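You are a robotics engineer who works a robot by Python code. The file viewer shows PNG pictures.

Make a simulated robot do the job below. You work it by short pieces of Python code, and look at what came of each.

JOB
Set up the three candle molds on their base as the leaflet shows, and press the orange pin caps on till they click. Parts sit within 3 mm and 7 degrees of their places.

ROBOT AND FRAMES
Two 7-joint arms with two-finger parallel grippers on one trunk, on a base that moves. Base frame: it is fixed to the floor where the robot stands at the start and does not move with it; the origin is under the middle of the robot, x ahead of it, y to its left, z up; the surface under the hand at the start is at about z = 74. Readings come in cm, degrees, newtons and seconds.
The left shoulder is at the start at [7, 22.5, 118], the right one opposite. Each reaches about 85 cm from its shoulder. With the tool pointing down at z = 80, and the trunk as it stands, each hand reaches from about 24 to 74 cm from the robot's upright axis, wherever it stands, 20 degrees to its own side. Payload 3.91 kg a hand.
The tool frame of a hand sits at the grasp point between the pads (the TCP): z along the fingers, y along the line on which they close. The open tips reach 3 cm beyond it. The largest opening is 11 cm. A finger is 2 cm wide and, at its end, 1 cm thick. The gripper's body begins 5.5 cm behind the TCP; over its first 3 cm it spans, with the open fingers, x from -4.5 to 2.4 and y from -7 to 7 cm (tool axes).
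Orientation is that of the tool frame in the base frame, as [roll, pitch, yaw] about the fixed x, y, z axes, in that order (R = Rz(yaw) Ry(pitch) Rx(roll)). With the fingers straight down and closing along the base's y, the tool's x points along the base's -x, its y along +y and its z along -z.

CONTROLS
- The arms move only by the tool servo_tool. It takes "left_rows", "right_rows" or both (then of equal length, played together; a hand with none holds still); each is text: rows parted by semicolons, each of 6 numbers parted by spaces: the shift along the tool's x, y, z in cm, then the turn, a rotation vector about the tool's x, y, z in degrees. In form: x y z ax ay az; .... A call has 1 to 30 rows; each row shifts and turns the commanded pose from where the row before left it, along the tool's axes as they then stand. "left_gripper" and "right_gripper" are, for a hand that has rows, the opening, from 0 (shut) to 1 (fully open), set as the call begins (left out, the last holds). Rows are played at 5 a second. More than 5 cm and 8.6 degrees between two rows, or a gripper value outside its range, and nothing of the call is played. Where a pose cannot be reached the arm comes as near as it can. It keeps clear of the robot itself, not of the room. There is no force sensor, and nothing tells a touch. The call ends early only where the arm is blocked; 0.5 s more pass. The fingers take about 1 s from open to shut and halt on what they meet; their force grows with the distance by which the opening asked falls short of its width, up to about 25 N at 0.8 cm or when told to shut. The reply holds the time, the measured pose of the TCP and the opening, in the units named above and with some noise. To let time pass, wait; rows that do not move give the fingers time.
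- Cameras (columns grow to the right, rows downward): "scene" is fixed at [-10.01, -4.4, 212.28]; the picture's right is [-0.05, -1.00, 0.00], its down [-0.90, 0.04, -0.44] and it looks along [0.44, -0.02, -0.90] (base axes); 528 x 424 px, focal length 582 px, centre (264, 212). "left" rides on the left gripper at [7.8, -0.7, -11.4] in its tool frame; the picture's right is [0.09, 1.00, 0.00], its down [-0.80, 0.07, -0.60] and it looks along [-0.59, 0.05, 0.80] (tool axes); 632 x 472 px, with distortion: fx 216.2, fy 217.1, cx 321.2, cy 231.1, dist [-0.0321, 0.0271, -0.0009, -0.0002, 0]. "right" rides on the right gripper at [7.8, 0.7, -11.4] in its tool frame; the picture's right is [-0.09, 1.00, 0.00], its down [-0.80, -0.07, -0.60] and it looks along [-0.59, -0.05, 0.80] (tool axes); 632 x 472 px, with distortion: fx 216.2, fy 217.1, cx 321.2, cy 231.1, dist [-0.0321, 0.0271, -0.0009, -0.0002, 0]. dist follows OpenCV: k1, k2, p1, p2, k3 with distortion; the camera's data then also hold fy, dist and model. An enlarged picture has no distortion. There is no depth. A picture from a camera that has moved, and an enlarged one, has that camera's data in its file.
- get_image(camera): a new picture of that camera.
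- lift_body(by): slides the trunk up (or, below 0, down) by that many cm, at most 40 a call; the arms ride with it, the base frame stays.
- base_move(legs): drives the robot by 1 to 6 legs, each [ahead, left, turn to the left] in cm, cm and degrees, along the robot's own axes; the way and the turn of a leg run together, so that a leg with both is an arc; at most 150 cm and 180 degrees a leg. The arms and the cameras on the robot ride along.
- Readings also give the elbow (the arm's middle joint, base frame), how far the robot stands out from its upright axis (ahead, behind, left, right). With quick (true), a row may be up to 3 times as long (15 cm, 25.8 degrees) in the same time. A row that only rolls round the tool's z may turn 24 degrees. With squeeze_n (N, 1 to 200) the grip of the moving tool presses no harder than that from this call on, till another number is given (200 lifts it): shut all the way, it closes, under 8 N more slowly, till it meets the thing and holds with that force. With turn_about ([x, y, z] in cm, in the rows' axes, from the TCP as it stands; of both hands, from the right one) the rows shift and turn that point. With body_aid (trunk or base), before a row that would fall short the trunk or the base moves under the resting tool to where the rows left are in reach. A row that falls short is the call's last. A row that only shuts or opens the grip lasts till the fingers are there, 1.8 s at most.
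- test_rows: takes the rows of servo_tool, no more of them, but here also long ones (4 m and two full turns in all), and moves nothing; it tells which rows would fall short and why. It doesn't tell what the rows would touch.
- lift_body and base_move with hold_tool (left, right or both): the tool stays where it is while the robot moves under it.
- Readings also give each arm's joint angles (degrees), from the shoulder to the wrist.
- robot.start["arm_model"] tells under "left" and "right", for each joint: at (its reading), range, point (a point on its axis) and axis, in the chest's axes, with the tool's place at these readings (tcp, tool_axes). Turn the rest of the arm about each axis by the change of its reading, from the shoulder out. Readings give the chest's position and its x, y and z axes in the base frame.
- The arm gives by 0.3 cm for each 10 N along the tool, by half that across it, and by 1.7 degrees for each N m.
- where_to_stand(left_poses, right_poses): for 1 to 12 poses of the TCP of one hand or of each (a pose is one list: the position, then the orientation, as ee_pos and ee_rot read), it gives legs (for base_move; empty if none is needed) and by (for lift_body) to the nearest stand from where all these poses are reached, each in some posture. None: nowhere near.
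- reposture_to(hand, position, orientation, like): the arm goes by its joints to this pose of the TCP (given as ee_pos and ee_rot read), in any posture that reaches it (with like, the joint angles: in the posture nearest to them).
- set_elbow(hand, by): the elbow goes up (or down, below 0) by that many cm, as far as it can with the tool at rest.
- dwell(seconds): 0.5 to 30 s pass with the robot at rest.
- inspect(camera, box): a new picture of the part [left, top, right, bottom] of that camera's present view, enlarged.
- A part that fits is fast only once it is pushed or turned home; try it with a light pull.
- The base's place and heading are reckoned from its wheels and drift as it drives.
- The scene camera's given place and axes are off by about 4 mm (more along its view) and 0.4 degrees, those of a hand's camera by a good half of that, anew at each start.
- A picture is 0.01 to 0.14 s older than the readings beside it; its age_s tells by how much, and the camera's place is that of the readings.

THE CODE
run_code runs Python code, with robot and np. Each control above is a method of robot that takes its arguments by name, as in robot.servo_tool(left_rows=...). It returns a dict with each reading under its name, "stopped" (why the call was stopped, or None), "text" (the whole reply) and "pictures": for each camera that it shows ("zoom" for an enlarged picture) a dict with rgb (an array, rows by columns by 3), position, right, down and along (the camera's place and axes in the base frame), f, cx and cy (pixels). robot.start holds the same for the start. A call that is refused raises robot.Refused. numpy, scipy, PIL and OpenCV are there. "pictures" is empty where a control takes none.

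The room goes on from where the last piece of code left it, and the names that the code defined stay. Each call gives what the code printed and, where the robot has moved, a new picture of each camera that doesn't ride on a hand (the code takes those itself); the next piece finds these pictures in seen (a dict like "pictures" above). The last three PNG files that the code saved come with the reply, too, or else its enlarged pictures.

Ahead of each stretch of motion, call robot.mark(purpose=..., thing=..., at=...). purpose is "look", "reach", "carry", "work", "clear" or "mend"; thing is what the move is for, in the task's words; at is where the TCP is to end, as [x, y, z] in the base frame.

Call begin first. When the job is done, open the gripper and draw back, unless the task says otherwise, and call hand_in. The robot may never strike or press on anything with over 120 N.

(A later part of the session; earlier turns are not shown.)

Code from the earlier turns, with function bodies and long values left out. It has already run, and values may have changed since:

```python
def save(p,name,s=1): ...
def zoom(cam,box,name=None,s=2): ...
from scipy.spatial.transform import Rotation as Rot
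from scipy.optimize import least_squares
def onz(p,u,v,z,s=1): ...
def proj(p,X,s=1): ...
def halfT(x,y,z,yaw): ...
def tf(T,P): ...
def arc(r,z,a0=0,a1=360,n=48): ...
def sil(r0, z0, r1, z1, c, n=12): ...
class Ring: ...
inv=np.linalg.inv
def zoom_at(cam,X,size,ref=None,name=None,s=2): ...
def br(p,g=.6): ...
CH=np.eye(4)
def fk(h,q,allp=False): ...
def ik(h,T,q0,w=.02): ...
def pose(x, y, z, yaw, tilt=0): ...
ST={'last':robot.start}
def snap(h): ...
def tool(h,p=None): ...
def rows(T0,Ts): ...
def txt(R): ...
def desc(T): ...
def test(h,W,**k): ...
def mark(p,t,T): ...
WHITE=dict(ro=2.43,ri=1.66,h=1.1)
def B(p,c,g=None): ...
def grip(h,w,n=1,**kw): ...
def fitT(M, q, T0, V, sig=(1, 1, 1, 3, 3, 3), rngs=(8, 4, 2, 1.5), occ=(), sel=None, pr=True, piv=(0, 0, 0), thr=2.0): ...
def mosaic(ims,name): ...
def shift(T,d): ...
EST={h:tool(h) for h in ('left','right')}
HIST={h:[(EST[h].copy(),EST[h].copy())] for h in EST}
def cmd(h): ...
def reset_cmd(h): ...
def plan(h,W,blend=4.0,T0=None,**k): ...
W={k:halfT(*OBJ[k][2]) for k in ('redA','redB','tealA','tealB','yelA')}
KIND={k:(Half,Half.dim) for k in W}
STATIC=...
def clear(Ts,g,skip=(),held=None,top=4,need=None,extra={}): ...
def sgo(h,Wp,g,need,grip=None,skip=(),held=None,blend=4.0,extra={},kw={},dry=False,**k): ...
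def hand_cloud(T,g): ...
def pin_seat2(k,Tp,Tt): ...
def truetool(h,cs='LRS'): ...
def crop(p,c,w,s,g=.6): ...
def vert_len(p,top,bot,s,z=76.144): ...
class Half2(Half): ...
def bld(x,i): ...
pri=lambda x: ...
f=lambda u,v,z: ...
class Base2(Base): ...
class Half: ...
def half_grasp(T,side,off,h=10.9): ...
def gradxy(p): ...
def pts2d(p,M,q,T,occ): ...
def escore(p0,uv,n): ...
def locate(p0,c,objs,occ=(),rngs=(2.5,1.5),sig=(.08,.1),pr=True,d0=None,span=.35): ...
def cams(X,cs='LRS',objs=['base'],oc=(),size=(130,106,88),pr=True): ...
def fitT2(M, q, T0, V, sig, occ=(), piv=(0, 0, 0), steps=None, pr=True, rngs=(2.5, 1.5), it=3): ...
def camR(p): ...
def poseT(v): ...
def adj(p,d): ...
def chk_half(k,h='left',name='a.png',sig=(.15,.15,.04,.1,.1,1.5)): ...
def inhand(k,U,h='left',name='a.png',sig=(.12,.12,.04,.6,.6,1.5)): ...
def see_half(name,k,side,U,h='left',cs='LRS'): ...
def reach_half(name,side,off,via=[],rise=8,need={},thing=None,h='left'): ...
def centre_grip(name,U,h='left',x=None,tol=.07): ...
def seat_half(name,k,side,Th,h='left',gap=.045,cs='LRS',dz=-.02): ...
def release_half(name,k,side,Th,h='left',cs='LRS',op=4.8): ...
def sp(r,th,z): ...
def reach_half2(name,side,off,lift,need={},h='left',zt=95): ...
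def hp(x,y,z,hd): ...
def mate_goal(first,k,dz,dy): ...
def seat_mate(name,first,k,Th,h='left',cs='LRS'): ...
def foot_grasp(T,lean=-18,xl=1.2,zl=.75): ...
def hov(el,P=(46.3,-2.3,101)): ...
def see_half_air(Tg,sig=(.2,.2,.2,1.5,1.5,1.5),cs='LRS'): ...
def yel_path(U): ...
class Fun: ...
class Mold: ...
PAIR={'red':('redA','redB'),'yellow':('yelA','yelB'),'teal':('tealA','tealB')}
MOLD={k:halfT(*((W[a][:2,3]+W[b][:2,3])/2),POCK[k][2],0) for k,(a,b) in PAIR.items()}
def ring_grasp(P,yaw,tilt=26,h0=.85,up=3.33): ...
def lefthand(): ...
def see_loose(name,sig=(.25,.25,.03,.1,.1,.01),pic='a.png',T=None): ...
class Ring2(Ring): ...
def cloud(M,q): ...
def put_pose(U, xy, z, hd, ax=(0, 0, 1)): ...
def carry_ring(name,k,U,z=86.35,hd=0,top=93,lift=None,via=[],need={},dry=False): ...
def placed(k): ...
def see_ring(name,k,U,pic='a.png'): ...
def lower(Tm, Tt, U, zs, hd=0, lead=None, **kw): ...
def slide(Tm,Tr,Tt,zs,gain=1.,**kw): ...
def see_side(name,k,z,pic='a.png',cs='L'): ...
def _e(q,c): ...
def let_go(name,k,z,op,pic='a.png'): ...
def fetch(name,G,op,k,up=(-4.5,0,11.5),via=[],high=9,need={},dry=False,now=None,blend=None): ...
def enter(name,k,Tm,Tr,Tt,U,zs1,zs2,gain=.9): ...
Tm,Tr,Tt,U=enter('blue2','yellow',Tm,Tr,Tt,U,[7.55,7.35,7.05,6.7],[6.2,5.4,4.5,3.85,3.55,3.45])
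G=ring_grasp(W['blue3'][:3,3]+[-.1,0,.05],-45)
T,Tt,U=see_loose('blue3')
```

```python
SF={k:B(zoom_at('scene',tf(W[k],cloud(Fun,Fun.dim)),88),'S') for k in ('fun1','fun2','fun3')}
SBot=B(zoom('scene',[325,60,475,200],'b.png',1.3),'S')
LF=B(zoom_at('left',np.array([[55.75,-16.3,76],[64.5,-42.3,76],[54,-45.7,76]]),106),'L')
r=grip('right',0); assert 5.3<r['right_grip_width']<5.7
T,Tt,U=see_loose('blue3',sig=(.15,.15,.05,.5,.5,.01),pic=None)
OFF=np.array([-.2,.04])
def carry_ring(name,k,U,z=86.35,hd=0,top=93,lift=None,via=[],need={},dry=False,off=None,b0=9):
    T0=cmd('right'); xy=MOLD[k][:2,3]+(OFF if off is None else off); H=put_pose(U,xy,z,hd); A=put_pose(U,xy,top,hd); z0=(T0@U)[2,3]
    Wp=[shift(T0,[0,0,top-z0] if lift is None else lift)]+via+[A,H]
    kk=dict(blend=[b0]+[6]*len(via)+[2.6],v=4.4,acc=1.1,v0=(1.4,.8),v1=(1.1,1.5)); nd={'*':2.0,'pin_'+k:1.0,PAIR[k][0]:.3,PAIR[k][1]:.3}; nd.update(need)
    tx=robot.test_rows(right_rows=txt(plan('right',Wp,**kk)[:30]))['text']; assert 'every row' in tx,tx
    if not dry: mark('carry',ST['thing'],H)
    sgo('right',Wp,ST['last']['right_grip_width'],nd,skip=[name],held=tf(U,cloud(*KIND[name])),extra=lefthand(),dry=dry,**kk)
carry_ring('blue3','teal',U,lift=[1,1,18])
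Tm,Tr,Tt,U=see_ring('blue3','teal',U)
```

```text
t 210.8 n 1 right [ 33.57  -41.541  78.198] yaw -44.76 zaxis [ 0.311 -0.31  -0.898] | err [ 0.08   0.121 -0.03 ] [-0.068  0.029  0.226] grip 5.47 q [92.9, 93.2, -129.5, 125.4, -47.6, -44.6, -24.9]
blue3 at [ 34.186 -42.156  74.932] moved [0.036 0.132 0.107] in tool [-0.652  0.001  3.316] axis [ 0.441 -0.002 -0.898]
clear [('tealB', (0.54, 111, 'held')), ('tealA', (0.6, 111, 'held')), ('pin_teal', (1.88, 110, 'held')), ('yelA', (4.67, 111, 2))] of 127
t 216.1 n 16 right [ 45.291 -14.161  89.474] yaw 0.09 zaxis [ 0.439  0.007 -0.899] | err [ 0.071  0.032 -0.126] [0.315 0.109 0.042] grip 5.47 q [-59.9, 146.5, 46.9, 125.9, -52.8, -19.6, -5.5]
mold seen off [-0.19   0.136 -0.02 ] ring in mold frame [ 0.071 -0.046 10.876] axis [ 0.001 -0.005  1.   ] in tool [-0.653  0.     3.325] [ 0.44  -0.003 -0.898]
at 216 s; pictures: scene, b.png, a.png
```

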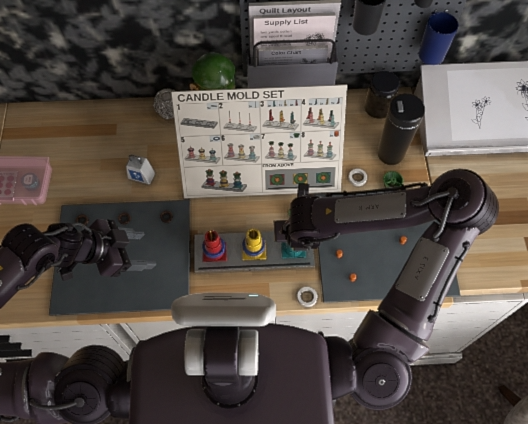

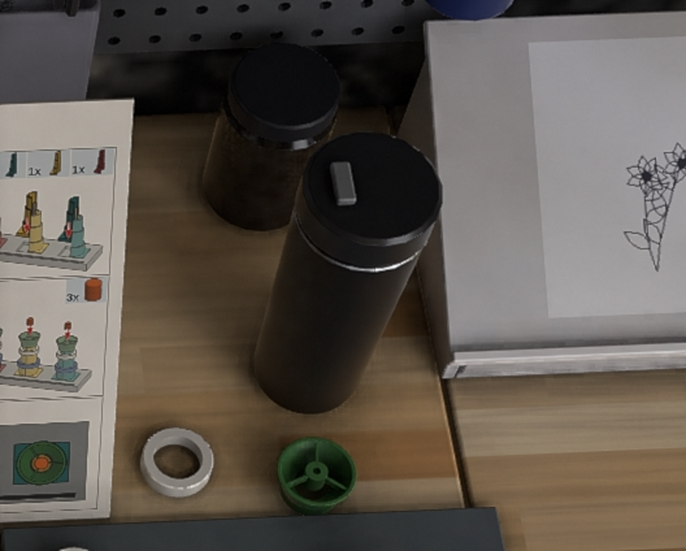

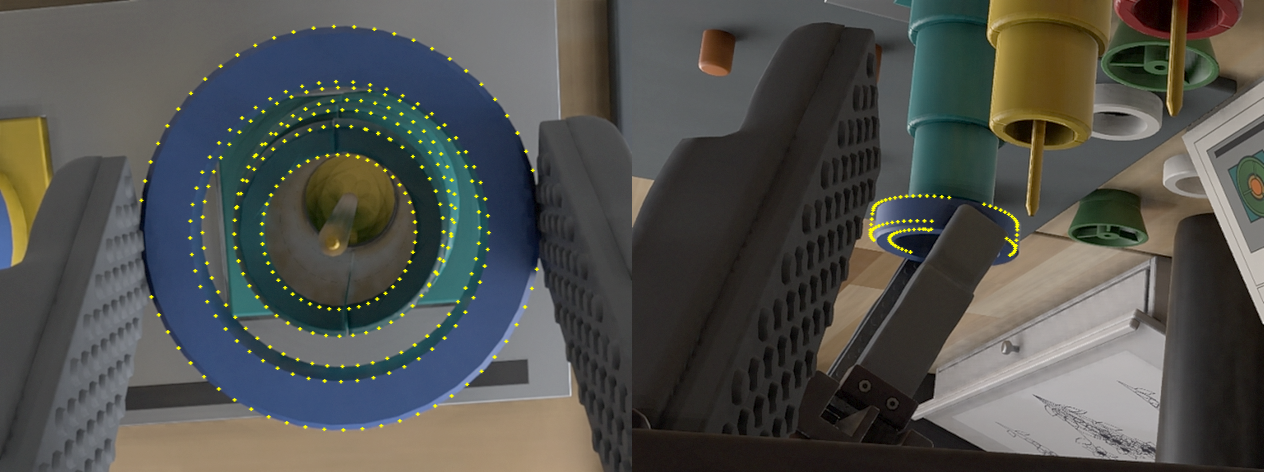

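```python
print(robot.test_rows(right_rows=txt(rows(Tt,[shift(Tt,[0,0,-z]) for z in (1,3,5,7.5)])))['text'])
print(ST['last']['text'])
qR=np.array(ST['last']['right_joint angles'])
for z in (0,-3,-7.5): print(ik('right',shift(Tt,[0,0,z]),qR))
for P,hd in (((46,-4.2,86),0),((46,5.8,86),0),((33.8,-16.8,77.5),-40),((57,-25,78),0)):
    print(P,np.round(ik('right',pose(*P,hd,26),qR)[0]),ik('right',pose(*P,hd,26),qR)[1]); test('right',[shift(Tt,[0,0,8]),pose(P[0],P[1],97,hd,26),pose(*P,hd,26)])
```

```text
right hand would fall short: row 3, 4 (row 3: joint 1, 2 at its end (1 is at the shoulder); short by 1.7 cm and 0.0 degrees; another posture of the arm reaches the last pose; with body_aid the robot looks for a place from which the rows are in reach)
time_s: 216.1
left_ee_pos: [38.97, 21.0, 97.0]
left_ee_rot: [-179.9, 40.0, 112.0]
left_grip_width: 6.65
left_joint angles: [124.9, 92.1, -125.6, 133.0, -53.7, 15.7, 67.9]
left_elbow: [8.17, 52.59, 117.32]
right_ee_pos: [45.32, -14.11, 89.53]
right_ee_rot: [-179.6, -26.0, 0.0]
right_grip_width: 5.47
right_joint angles: [-59.9, 146.5, 46.9, 125.9, -52.8, -19.6, -5.5]
right_elbow: [29.84, -37.76, 130.0]
right joints allow a turn about the tool's z of: [180.0, -160.0]
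trunk travel left (down, up): [-67.6, 26.4]
robot x, y, heading: [0.18, 0.05, -0.1]
stands out: [49.2, 26.5, 59.5, 45.5]
chest position: [0.54, 0.1, 118.19]
chest axes: [[1.0, 0.0, -0.0034], [0.0, 1.0, -0.0008], [0.0034, 0.0008, 1.0]]
(array([-62.581, 145.098,  49.794, 125.276, -55.108, -20.457,  -6.523]), np.float64(0.002291691508505297))
(array([-66.   , 147.   ,  46.719, 123.172, -50.936, -23.971,  -7.783]), np.float64(0.04955573594951482))
(array([-66.   , 147.   ,  37.545, 122.153, -38.67 , -26.074, -13.531]), np.float64(2.250820892502203))
(46, -4.2, 86) [-66. 147.  52. 124. -48. -20.  -9.] 7.1875602273000085
right hand would fall short: row 2, 3 (row 2: joint 1, 2 at its end (1 is at the shoulder); short by 5.5 cm and 0.0 degrees; another posture of the arm reaches the last pose; with body_aid the robot looks for a place from which the rows are in reach)
(46, 5.8, 86) [-66. 147.  56. 124. -44. -18.  -9.] 14.372954367936272
right hand would fall short: row 2, 3 (row 2: joint 1, 2 at its end (1 is at the shoulder); short by 15.3 cm and 1.0 degrees; another posture of the arm reaches the last pose; with body_aid the robot looks for a place from which the rows are in reach)
(33.8, -16.8, 77.5) [-66. 147.  32. 135. -50. -31.  37.] 7.561821488348294
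right hand would fall short: row 2, 3 (row 2: joint 2, 5 at its end (1 is at the shoulder); short by 4.0 cm and 14.0 degrees; another posture of the arm reaches the last pose; with body_aid the robot looks for a place from which the rows are in reach)
(57, -25, 78) [-66. 147.  23. 100. -20. -10. -30.] 2.8409880273743973
right hand would fall short: row 3 (row 3: joint 1, 2 at its end (1 is at the shoulder); short by 3.5 cm and 0.0 degrees; another posture of the arm reaches the last pose; with body_aid the robot looks for a place from which the rows are in reach)
at 216 s; pictures: scene
```

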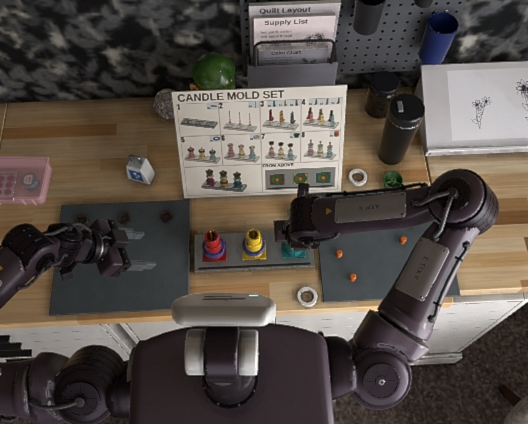

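```python
def trunk(by,**kw):
    r=robot.lift_body(by=by,**kw); ST['last']=r
    if r['stopped']: print('STOPPED',r['stopped'])
    for h in ('left','right'):
        if kw.get('hold_tool') in (h,'both'): continue
        EST[h]=shift(EST[h],[0,0,by]); HIST[h]=[(shift(a,[0,0,by]),shift(b,[0,0,by])) for a,b in HIST[h]]
    print('t',r['time_s'],'chest',r['chest position'],'right',r['right_ee_pos'],r['right_joint angles']); return r
mark('carry','blue ring',put_pose(U,MOLD['teal'][:2,3],78.8,0))
trunk(-3.1)
Tm,Tr,Tt,U=see_ring('blue3','teal',U)
```

```text
t 217.1 chest [0.36, 0.23, 115.25] right [45.36, -14.16, 86.54] [-60.1, 146.5, 47.1, 125.9, -53.0, -19.7, -5.5]
mold seen off [-0.175  0.065 -0.005] ring in mold frame [-0.044 -0.005  7.863] axis [-0.004 -0.003  1.   ] in tool [-0.648  0.002  3.314] [ 0.434 -0.003 -0.901]
at 217 s; pictures: scene, a.png
```

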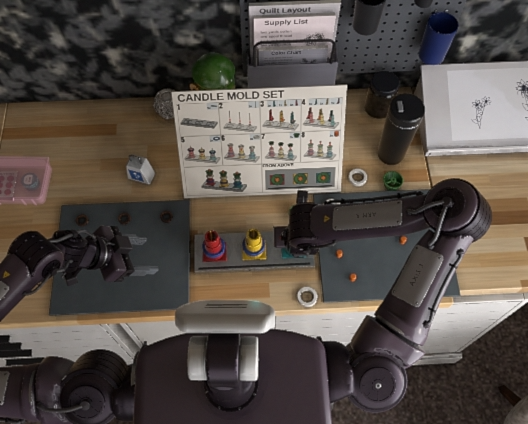

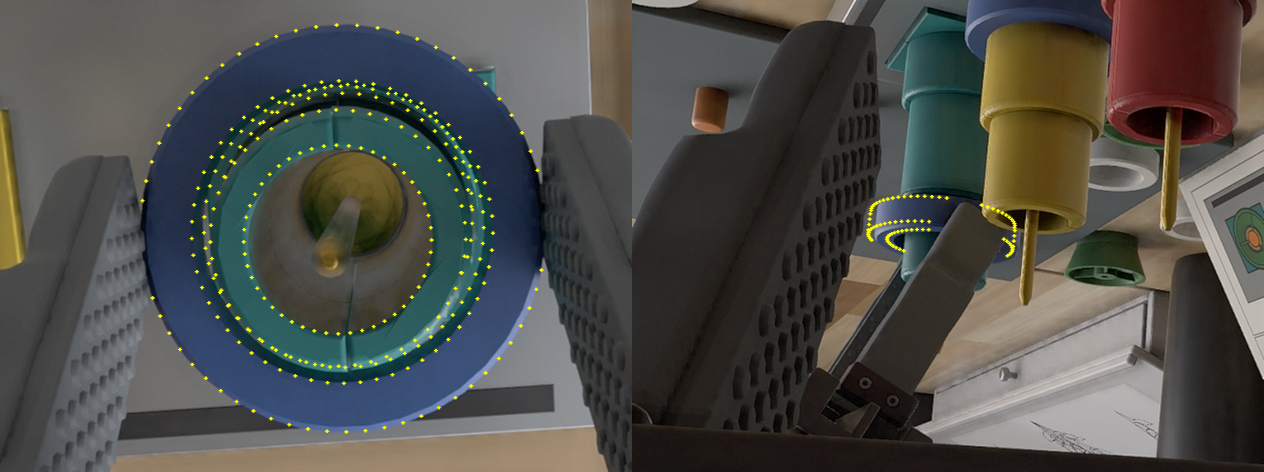

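```python
trunk(-1.2)
Tm,Tr,Tt,U2=see_ring('blue3','teal',U); d=(inv(Tm)@Tr)[:3,3]
assert np.linalg.norm(U2[:3,3]-U[:3,3])<.08 and d[2]<6.9,'ring may be caught'
trunk(round(3.44-d[2],2))
Tm,Tr,Tt,U=see_ring('blue3','teal',U2); T=see_side('blue3','teal',3.46,'b.png')
```

```text
t 218.0 chest [0.31, 0.05, 114.19] right [45.25, -14.21, 85.34] [-60.5, 146.5, 47.0, 125.8, -52.8, -20.1, -5.6]
mold seen off [-0.227 -0.012 -0.001] ring in mold frame [-0.003  0.038  6.68 ] axis [-0.008 -0.01   1.   ] in tool [-0.652 -0.006  3.323] [ 0.432  0.    -0.902]
t 219.0 chest [0.33, 0.09, 111.0] right [45.34, -14.23, 82.05] [-60.4, 146.5, 47.1, 125.8, -52.9, -20.1, -5.6]
mold seen off [-0.029  0.004  0.049] ring in mold frame [-0.07   0.051  3.367] axis [-0.008 -0.004  1.   ] in tool [-0.641  0.002  3.303] [ 0.431 -0.    -0.902]
blue3 from the side [-0.036 -0.012  3.509] axis [ 0.003 -0.008  1.   ]
at 219 s; pictures: scene, a.png, b.png
```

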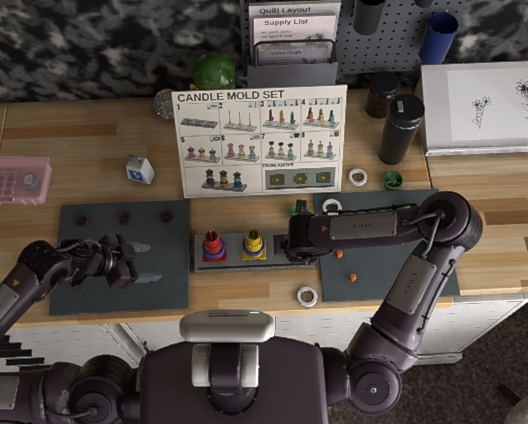

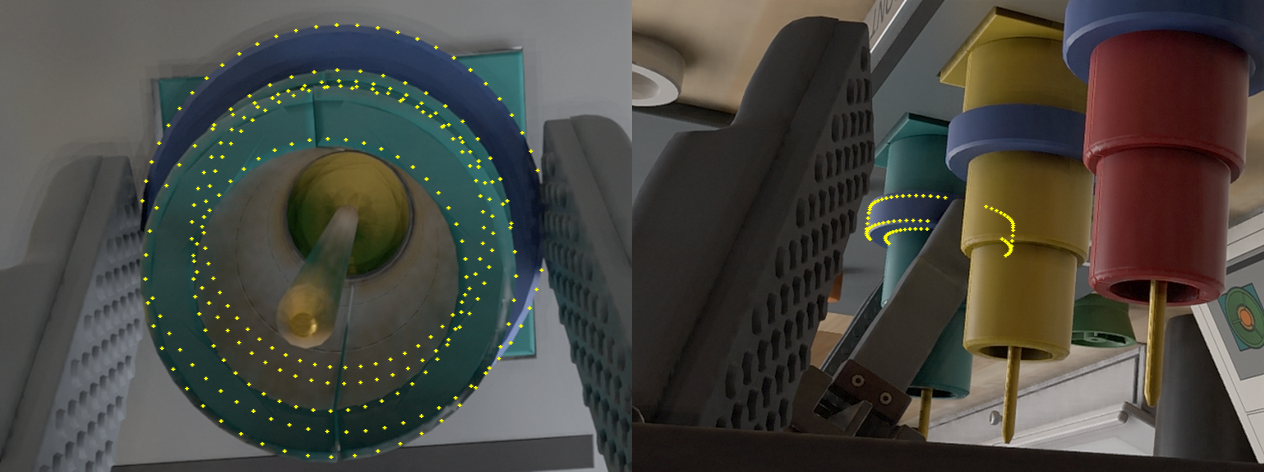

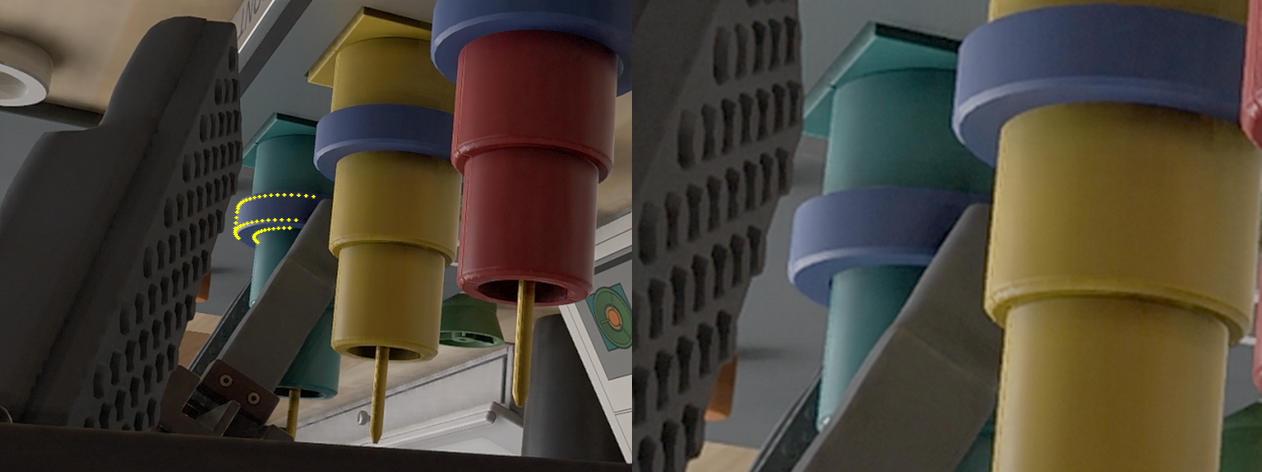

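```python
let_go('blue3','teal',3.46,6.3,'b.png')
s_=1.3
pf=onz(SBot,308,412,74.13,s_); pl_=onz(SBot,255,365,74.13,s_); print(pf,pl_)
rb=3.5; cb=pf[:2]+np.array([.91,-.41])*rb
class Cyl:
    @staticmethod
    def edges(q,c): return [arc(q['r'],0.1),arc(q['r']-.1,q['h'])]+sil(q['r'],.5,q['r'],q['h']-.5,c,30)
    @staticmethod
    def inside(q,P,e=.05): r=np.hypot(P[...,0],P[...,1]);z=P[...,2]; return (r<q['r']-e-.1)&(z>e)&(z<q['h']-e)
def rs(x):
    T=halfT(x[0],x[1],74.13,0); a=proj(SBot,tf(T,arc(x[2],0,n=180)[0]),s_); b=proj(SBot,tf(T,arc(x[2],x[3],n=180)[0]),s_)
    return [a[:,1].max()-412,a[:,0].min()-255,b[:,0].max()-443,b[:,0].min()-301,b[:,1].min()-132]
x=least_squares(rs,[cb[0],cb[1],3.5,24]); print(x.x,x.fun); BOT=x.x
STATIC['bottle']=np.vstack([tf(halfT(BOT[0],BOT[1],74.13,0),arc(BOT[2]+.1,z,n=28)[0]) for z in np.linspace(0,BOT[3]+.8,30)])
print('jar',onz(SBot,258,228,74.13,s_),'board corner',onz(SBot,445,378,74.13,s_),onz(SBot,445,378,77,s_),'leaflet',STATIC['leaflet'].min(0),STATIC['leaflet'].max(0))
```

```text
t 219.8 n 1 right [ 45.27  -14.199  82.095] yaw 0.30 zaxis [ 0.438  0.006 -0.899] | err [ 0.051 -0.006  0.035] [0.146 0.182 0.251] grip 6.28 q [-60.5, 146.6, 47.0, 125.8, -52.9, -20.1, -5.6]
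blue3 from the side [-0.038 -0.005  3.516] axis [-0.001  0.006  1.   ]
[ 70.615 -43.017  74.13 ] [ 74.644 -39.834  74.13 ]
[ 75.09  -44.017   4.4    19.749] [-1.466 -4.472  1.096  2.888  1.339]
jar [ 86.305 -41.641  74.13 ] board corner [ 72.893 -53.07   74.13 ] [ 71.171 -52.059  77.   ] leaflet [ 62.5 -27.   74.3] [ 77.5  13.8 100.2]
at 220 s; pictures: scene, b.png
```

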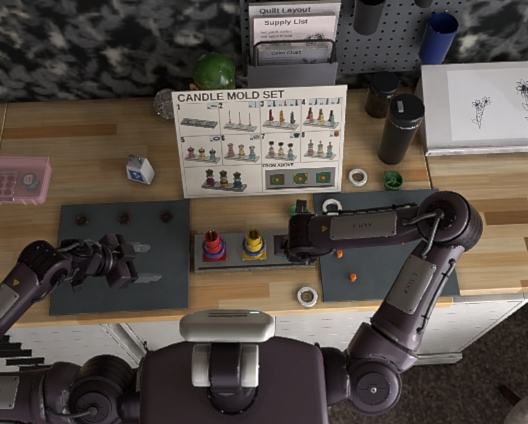

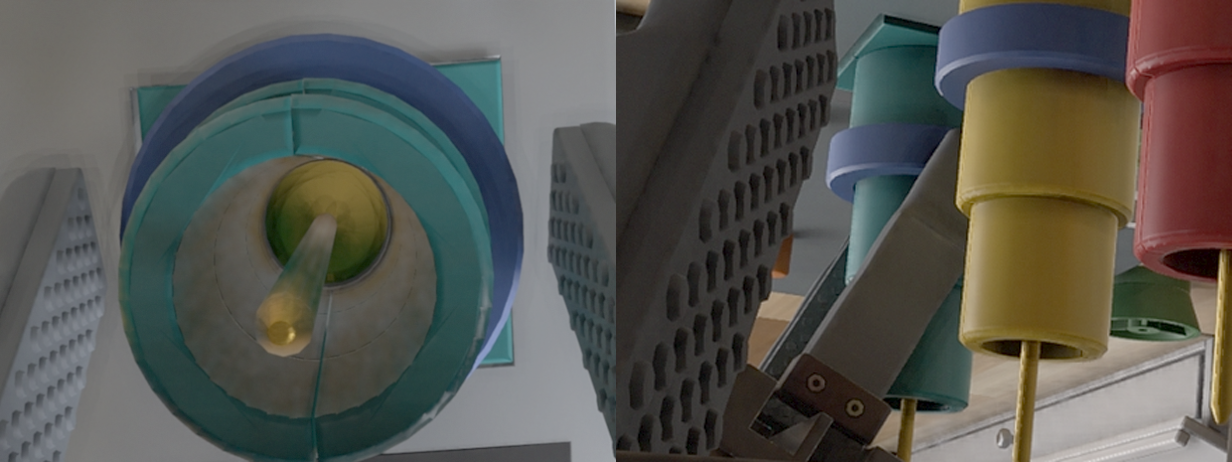

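```python
print(CH[:3,3])
qR=np.array(ST['last']['right_joint angles']); qg=np.array([105,50,-130,115,-50,-25,-15.])
def flip(S,E,show=True):
    qs=ik('right',S,qR)[0]; qe=ik('right',E,qg)[0]
    Ts=[fk('right',qs+(qe-qs)*t) for t in np.linspace(0,1,41)]; P=np.array([T[:3,3] for T in Ts])
    if show: print(np.round(qs),np.round(qe)); print(np.round(P[::4]).astype(int).tolist()); print('zmin hand',min(hand_cloud(T,6)[:,2].min() for T in Ts).round(1),'len',np.linalg.norm(np.diff(P,axis=0),axis=1).sum().round(0))
    return Ts,qs,qe
for S,E in ((pose(43,-15,97,0,26),pose(56,-25,95,0,26)),(pose(43,-15,97,0,26),pose(50,-33,97,0,26)),(pose(42,-30,97,-10,26),pose(52,-32,95,0,26)),(pose(40,-38,97,-10,26),pose(45,-38,97,-10,26))):
    Ts,_,_=flip(S,E); clear(Ts,6.3)
```

```text
[  0.5   -0.19 118.07]
[-51. 140.  55. 134. -64. -10.  -2.] [ 116.   52. -121.  106.  -60.   -9.  -38.]
[[43, -15, 97], [47, -26, 100], [47, -35, 102], [46, -41, 102], [45, -43, 99], [46, -41, 96], [48, -36, 93], [50, -30, 92], [52, -25, 92], [54, -23, 93], [56, -25, 95]]
zmin hand 87.5 len 59.0
clear [('pin_teal', (6.2, 1, 2)), ('tealB', (8.27, 0, 2)), ('tealA', (8.49, 0, 2)), ('pin_yellow', (8.99, 0, 2))] of 41
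[-51. 140.  55. 134. -64. -10.  -2.] [ 121.   74. -120.  117.  -67.   -9.  -50.]
[[43, -15, 97], [46, -26, 101], [46, -35, 104], [45, -42, 104], [43, -45, 103], [43, -45, 100], [43, -43, 98], [45, -39, 96], [47, -35, 95], [49, -33, 96], [50, -33, 97]]
zmin hand 91.5 len 53.0
clear [('pin_teal', (6.21, 1, 2)), ('tealB', (8.27, 0, 2)), ('tealA', (8.49, 0, 2)), ('pin_yellow', (8.99, 0, 2))] of 41
[-35. 107.  38. 136. -71. -13. -24.] [ 118.   69. -121.  113.  -62.  -10.  -49.]
[[42, -30, 97], [42, -33, 97], [42, -36, 97], [43, -36, 96], [44, -36, 95], [45, -34, 94], [46, -32, 93], [48, -30, 93], [49, -29, 93], [51, -30, 94], [52, -32, 95]]
zmin hand 88.7 len 22.0
clear [('tealA', (10.52, 31, 2)), ('pin_teal', (11.14, 32, 3)), ('tealB', (11.55, 32, 2)), ('blue3', (13.52, 31, 2))] of 41
[  3. 134. -21. 136. -33.  -2. -34.] [ 121.   87. -115.  123.  -76.  -14.  -46.]
[[40, -38, 97], [40, -42, 98], [39, -44, 98], [39, -45, 97], [39, -44, 96], [39, -43, 95], [40, -42, 94], [42, -40, 94], [43, -39, 95], [44, -38, 95], [45, -38, 97]]
zmin hand 90.3 len 20.0
clear [('cap3', (14.79, 30, 0)), ('fun2', (16.14, 31, 0)), ('cap1', (17.46, 33, 2)), ('cap2', (17.57, 30, 2))] of 41
at 220 s; pictures: none, as the robot has not moved
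```

```python
for hd in (-30,-15,0,15):
    print(hd,end=' '); clear([ring_grasp(W['white2'][:3,3],hd)],6.2,skip=['white2'],top=3)
mark('clear','blue ring',shift(cmd('right'),[0,0,7.5]))
trunk(7.5)
ST['thing']='white ring'
T0=cmd('right'); S=pose(43,-29,98.5,-5,26); Wp=[shift(T0,[-1.5,0,7]),S]; kk=dict(blend=3,v=4,acc=1.1)
tx=robot.test_rows(right_rows=txt(plan('right',Wp,**kk)))['text']; print(tx); assert 'every row' in tx
mark('reach','white ring',S)
sgo('right',Wp,6.3,{'*':2.0,'tealA':1.2,'tealB':1.2},**kk)
qR=np.array(ST['last']['right_joint angles'])
E=pose(56,-32.5,97,0,26); Ts,qs,qe=flip(cmd('right'),E); clear(Ts,6.3)
```

```text
-30 clear [('leaflet', (0.0, 0, 4)), ('fun3', (2.07, 0, 1)), ('bottle', (4.0, 0, 6))] of 1
-15 clear [('leaflet', (0.34, 0, 4)), ('fun3', (1.84, 0, 1)), ('bottle', (3.98, 0, 6))] of 1
0 clear [('leaflet', (1.27, 0, 3)), ('fun3', (1.55, 0, 1)), ('white1', (4.47, 0, 4))] of 1
15 clear [('leaflet', (1.5, 0, 3)), ('fun3', (1.52, 0, 1)), ('bottle', (3.91, 0, 4))] of 1
t 221.2 chest [0.44, 0.07, 118.23] right [45.41, -14.13, 89.58] [-60.1, 146.5, 47.1, 125.9, -53.2, -19.8, -5.5]
every row is in reach
clear [('tealA', (2.04, 0, 0)), ('tealB', (2.11, 0, 2)), ('pin_teal', (3.15, 48, 2)), ('yelA', (4.43, 0, 2))] of 56
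t 223.4 n 9 right [ 43.188 -29.057  98.492] yaw -4.77 zaxis [ 0.437 -0.035 -0.899] | err [ 0.168 -0.044 -0.002] [0.098 0.009 0.216] grip 6.28 q [-32.5, 108.4, 38.2, 134.2, -69.5, -9.0, -28.7]
[-31. 110.  35. 134. -68.  -9. -28.] [ 119.   63. -121.  104.  -62.   -5.  -51.]
[[43, -29, 98], [44, -33, 99], [44, -36, 98], [44, -37, 97], [45, -36, 96], [47, -34, 94], [49, -32, 94], [50, -30, 93], [52, -29, 94], [54, -30, 95], [56, -32, 97]]
zmin hand 89.1 len 28.0
clear [('tealA', (11.56, 30, 2)), ('pin_teal', (12.03, 30, 2)), ('tealB', (12.26, 31, 2)), ('bottle', (13.91, 40, 0))] of 41
at 223 s; pictures: scene
```

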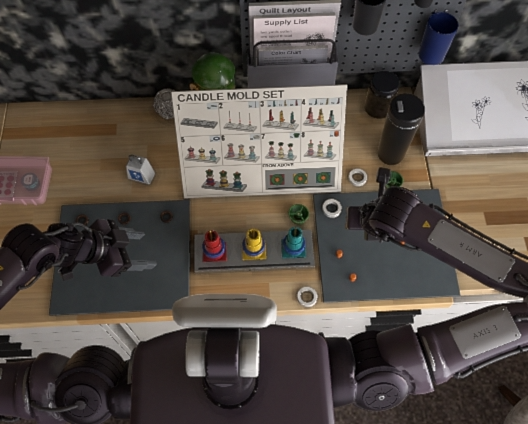

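```python
E=pose(55,-32.5,97,5,26); Ts,qs,qe=flip(cmd('right'),E,False)
mark('reach','white ring',E)
r=robot.reposture_to(hand='right',position=[float(v) for v in E[:3,3]],orientation=[float(v) for v in Rot.from_matrix(E[:3,:3]).as_euler('xyz',degrees=True)],like=[float(v) for v in qe])
ST['last']=r; print(r['stopped'],r['time_s'],r['right_ee_pos'],r['right_ee_rot'],r['right_joint angles'],r['chest position'])
reset_cmd('right'); print(desc(tool('right')))
save(snap('right'),'a.png',1.5)
```

```text
None 229.0 [54.89, -32.47, 96.9] [-180.0, -26.1, 5.1] [113.3, 67.5, -113.8, 105.9, -63.4, -6.3, -57.9] [0.38, 0.03, 118.49]
[ 54.994 -32.648  96.77 ] yaw 5.07 zaxis [ 0.441  0.038 -0.897]
at 229 s; pictures: scene, a.png
```

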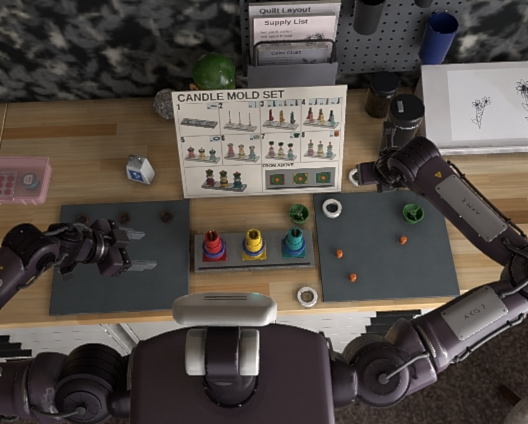

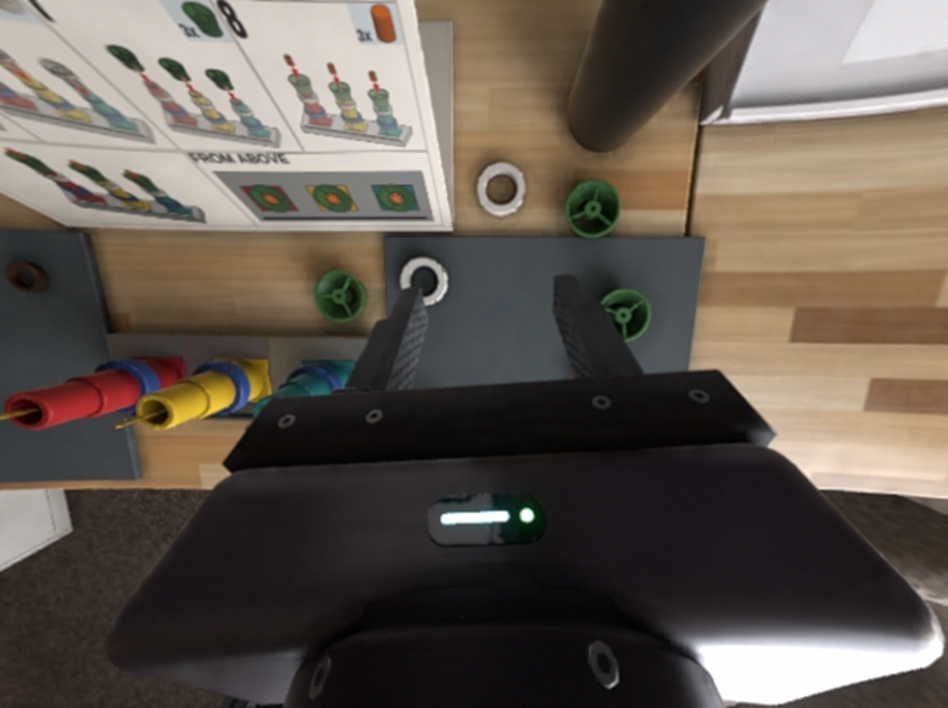

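```python
RF={k:B(zoom_at('right',tf(W[k],cloud(Fun,Fun.dim)),106),'R') for k in ('fun1','fun2','fun3')}
RW=B(zoom_at('right',tf(W['white2'],cloud(Ring,WHITE)),106),'R')
RL_=B(zoom('right',[135,85,305,165]),'R'); save(RL_,'b.png',2)
W['white2']=fitT(Ring2,WHITE,W['white2'],[RW],sig=(.3,.3,.03,.1,.1,.01),rngs=(8,4,2)); print(W['white2'][:3,3])
mosaic([crop(RF[k],W[k][:3,3]+[0,0,2],300,1.7) for k in RF],'a.png')
full=B(zoom('right',[250,0,520,200]),'R'); save(full,'c.png',1.3)
```

```text
fit [-0.031 -0.087 -0.009 -0.004  0.019 -0.   ] sd [0.009 0.005 0.027 0.098 0.098 0.01 ] [168] med 0.3
[ 66.742 -33.355  74.118]
at 229 s; pictures: b.png, a.png, c.png
```

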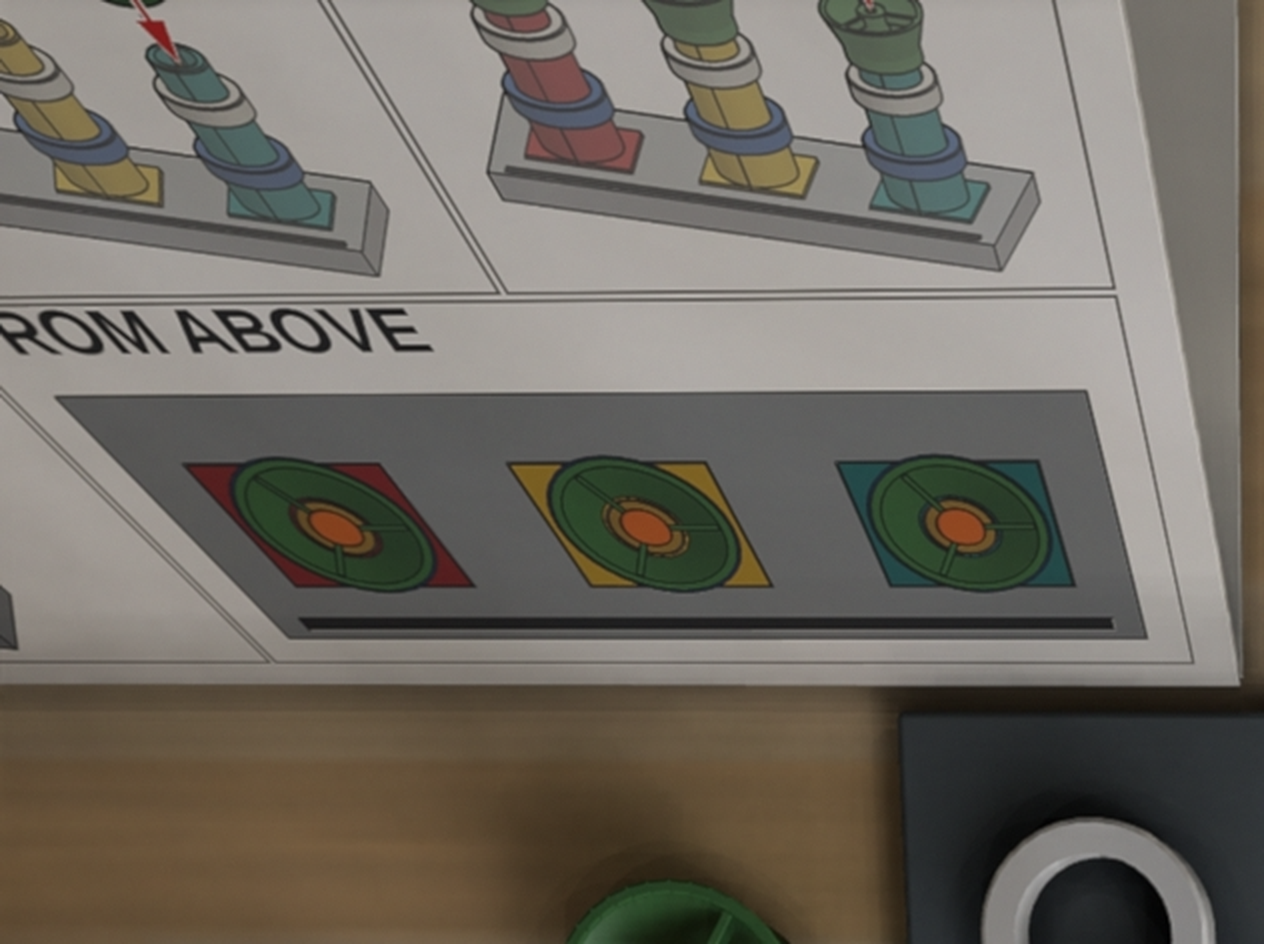

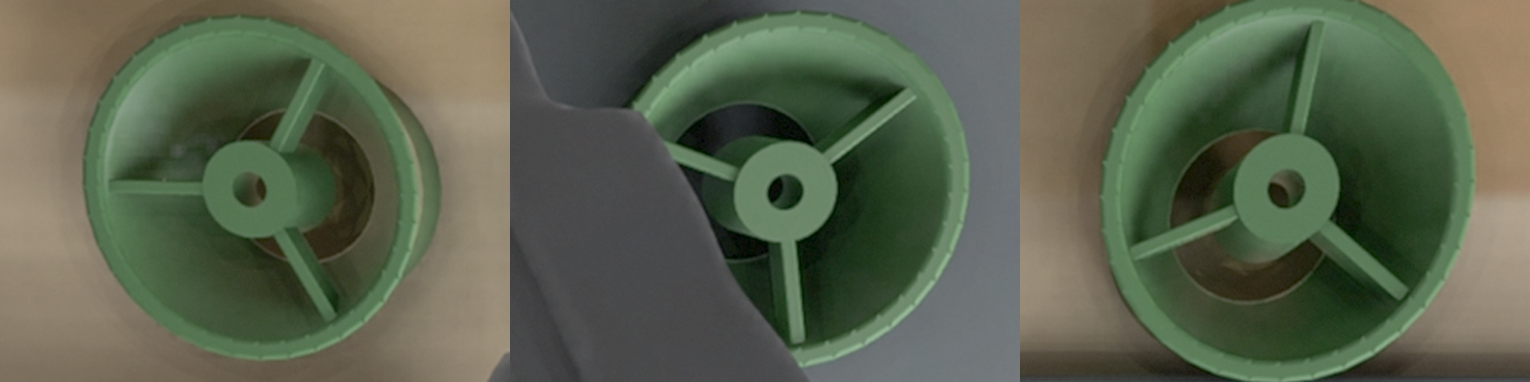

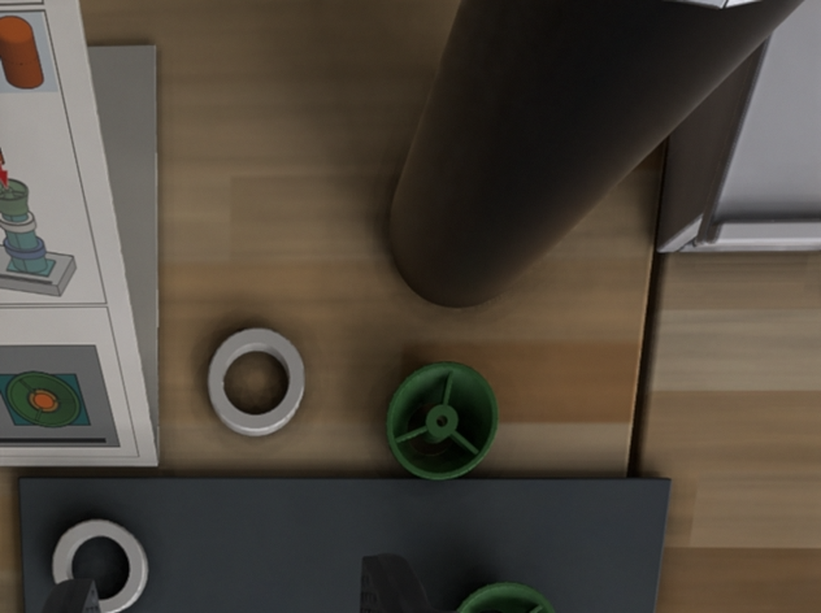

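```python
print('leaflet corner',onz(full,158,465,74.2,1.3),onz(full,155,46,74.2,1.3),'bottle front',onz(full,445,307,74.13,1.3),onz(full,389,235,74.13,1.3))
STATIC['stand']=np.array([[x,y,74.4] for x in np.arange(62.5,86,.5) for y in (-27.1,-26)])
G=ring_grasp(W['white2'][:3,3],10); Wp=[shift(G,[-2.2,0,7]),G]; kk=dict(blend=4,v=4,acc=1.1,v1=(1.1,1.5))
tx=robot.test_rows(right_rows=txt(plan('right',Wp,**kk)))['text']; print(tx); assert 'every row' in tx
mark('reach','white ring',G)
sgo('right',Wp,6.2,{'*':2.5,'white2':.45,'leaflet':1.2,'stand':1.2,'fun3':1.2},grip=6.2,**kk)
T,Tt,U=see_loose('white2'); W['white2']=T; print('tool vs goal',Tt[:3,3]-ring_grasp(T[:3,3],10)[:3,3])
```

```text
leaflet corner [ 62.843 -28.243  74.2  ] [ 81.907 -28.267  74.2  ] bottle front [ 70.428 -42.765  74.13 ] [ 73.707 -39.8    74.13 ]
every row is in reach
clear [('white2', (0.61, 59, 0)), ('fun3', (1.35, 50, 1)), ('leaflet', (1.36, 46, 3)), ('stand', (2.09, 50, 2))] of 60
t 231.4 n 10 right [ 65.84  -33.303  77.508] yaw 9.87 zaxis [ 0.424  0.075 -0.902] | err [-0.004  0.092  0.047] [-0.075  0.316 -0.107] grip 6.28 q [85.1, 42.5, -118.6, 64.2, -34.7, 2.4, -71.8]
white2 at [ 66.683 -33.219  74.11 ] moved [-0.059  0.136 -0.009] in tool [-0.701  0.065  3.431] axis [ 0.431 -0.002 -0.903]
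tool vs goal [-0.006  0.063  0.069]
at 231 s; pictures: scene, a.png
```

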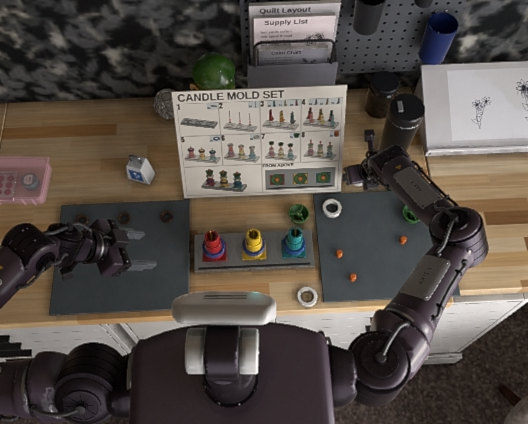

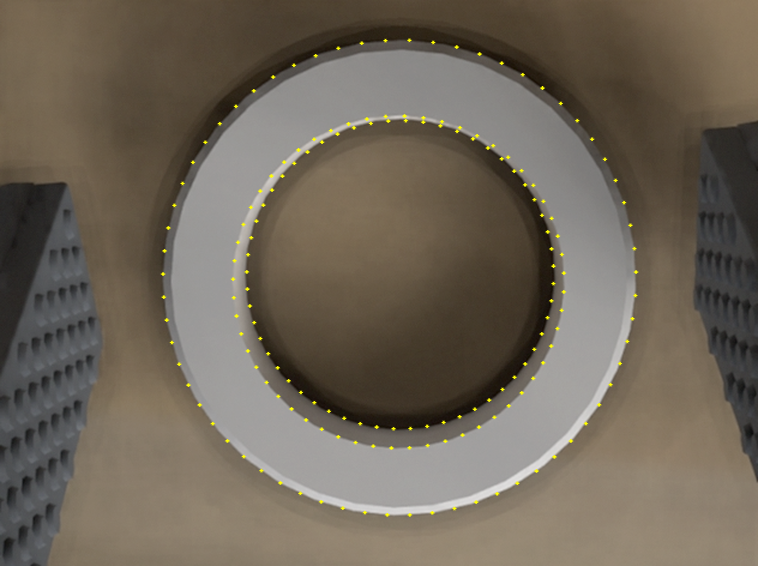

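```python
save(snap('right'),'a.png',1.5)
sN2=B(zoom('scene',[325,60,475,200]),'S')
d=np.abs(sN2['rgb'].astype(int)-SBot['rgb'].astype(int)).sum(2)
mosaic([br(SBot) if False else SBot['rgb'][:,:260],sN2['rgb'][:,:260],np.repeat(np.clip(d*3,0,255).astype(np.uint8)[:,:260,None],3,2)],'b.png')
L_=STATIC['leaflet']; e=L_[L_[:,1]<-26.5].copy(); STATIC['leaflet']=np.vstack([L_,e+[.2,-.65,0],e+[.2,-1.3,0]]); STATIC['stand']=np.array([[x,y,74.4] for x in np.arange(62.8,82,.5) for y in (-28.3,-27)])
clear([cmd('right')],6.28); clear([cmd('right')],4.85,skip=['white2']);
```

```text
clear [('leaflet', (0.08, 0, 3)), ('white2', (0.66, 0, 2)), ('stand', (0.82, 0, 2)), ('fun3', (1.4, 0, 1))] of 1
clear [('leaflet', (0.79, 0, 3)), ('stand', (1.48, 0, 2)), ('fun3', (2.06, 0, 1)), ('white1', (4.5, 0, 4))] of 1
at 231 s; pictures: a.png, b.png
```

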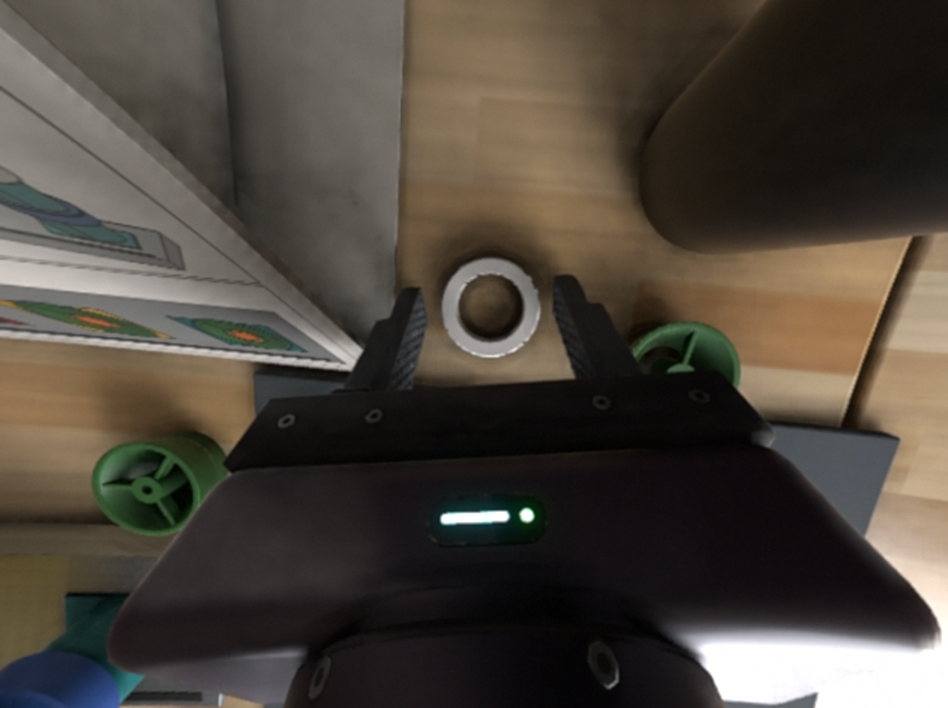

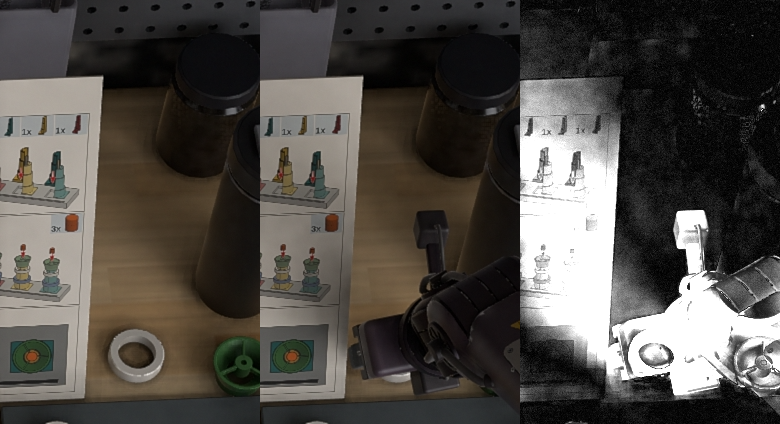

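```python
r=grip('right',0); assert 4.6<r['right_grip_width']<5.05
T,Tt,U=see_loose('white2',sig=(.15,.15,.05,.5,.5,.01),pic=None)
carry_ring('white2','red',U,z=86.25,lift=[-4,-.8,10],via=[pose(52,-20,96.5,3,26)],b0=4,need={'leaflet':.7,'stand':1.2,'fun3':1.3,'redA':.3,'redB':.3})
Tm,Tr,Tt,U=see_ring('white2','red',U)
```

```text
t 232.8 n 1 right [ 65.867 -33.242  77.587] yaw 9.78 zaxis [ 0.433  0.071 -0.899] | err [0.023 0.154 0.125] [-0.29  -0.214 -0.195] grip 4.76 q [85.1, 42.8, -118.6, 64.7, -34.3, 1.6, -71.7]
white2 at [ 66.729 -33.097  74.164] moved [0.047 0.122 0.054] in tool [-0.715 -0.01   3.46 ] axis [ 0.439  0.002 -0.899]
clear [('redA', (0.41, 141, 'held')), ('redB', (0.45, 141, 'held')), ('leaflet', (0.84, 0, 3)), ('pin_red', (1.46, 137, 'held'))] of 160
t 237.0 n 19 right [45.247  5.809 89.755] yaw 0.26 zaxis [ 0.435 -0.002 -0.901] | err [ 0.034 -0.009  0.024] [-0.131  0.102  0.286] grip 4.76 q [108.7, -2.2, -114.9, 101.7, -67.2, -11.9, 12.9]
mold seen off [-0.109  0.015 -0.019] ring in mold frame [-0.069 -0.007 10.998] axis [0.005 0.003 1.   ] in tool [-0.721 -0.012  3.463] [ 0.438  0.002 -0.899]
at 237 s; pictures: scene, a.png
```

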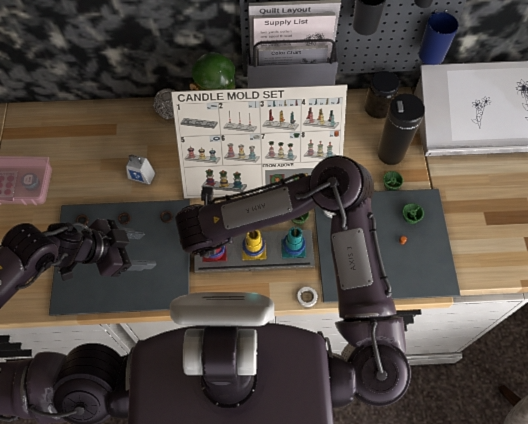

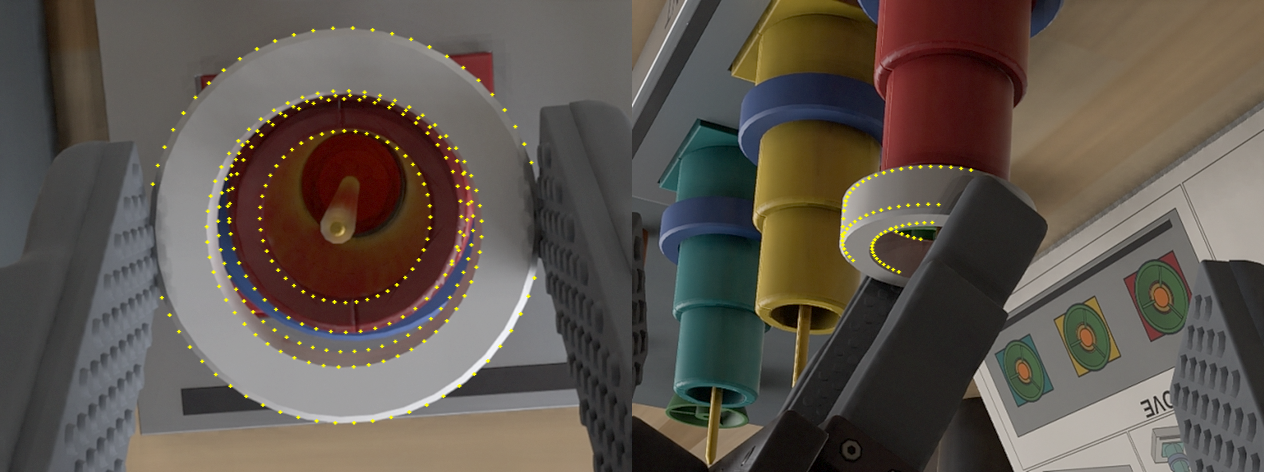

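```python
mark('carry','white ring',put_pose(U,MOLD['red'][:2,3],82.75,0))
Tm,Tr,Tt,U=enter('white2','red',Tm,Tr,Tt,U,[10.75,10.5,10.2,9.8],[9.3,8.5,7.8,7.5,7.4],gain=1.3)
T=see_side('white2','red',7.41,'b.png')
```

```text
t 238.3 n 4 right [45.193  6.022 88.519] yaw -0.12 zaxis [ 0.433 -0.005 -0.901] | err [-0.113  0.191 -0.014] [-0.135  0.22  -0.089] grip 4.76 q [107.2, -3.2, -115.9, 100.3, -66.6, -12.8, 13.0]
mold seen off [-0.224  0.163 -0.008] ring in mold frame [-0.019  0.058  9.74 ] axis [ 0.003 -0.002  1.   ] in tool [-0.726 -0.019  3.472] [ 0.437  0.007 -0.9  ]
t 239.8 n 5 right [45.345  5.935 86.202] yaw -0.21 zaxis [ 0.432 -0.004 -0.902] | err [0.024 0.126 0.008] [-0.052  0.257 -0.18 ] grip 4.76 q [104.6, -4.1, -118.1, 98.8, -64.8, -15.1, 12.5]
mold seen off [-0.117  0.05  -0.004] ring in mold frame [0.02  0.083 7.409] axis [ 0.009 -0.006  1.   ] in tool [-0.733 -0.014  3.478] [ 0.439  0.008 -0.898]
white2 from the side [0.039 0.031 7.503] axis [0.013 0.003 1.   ]
at 240 s; pictures: scene, a.png, b.png
```

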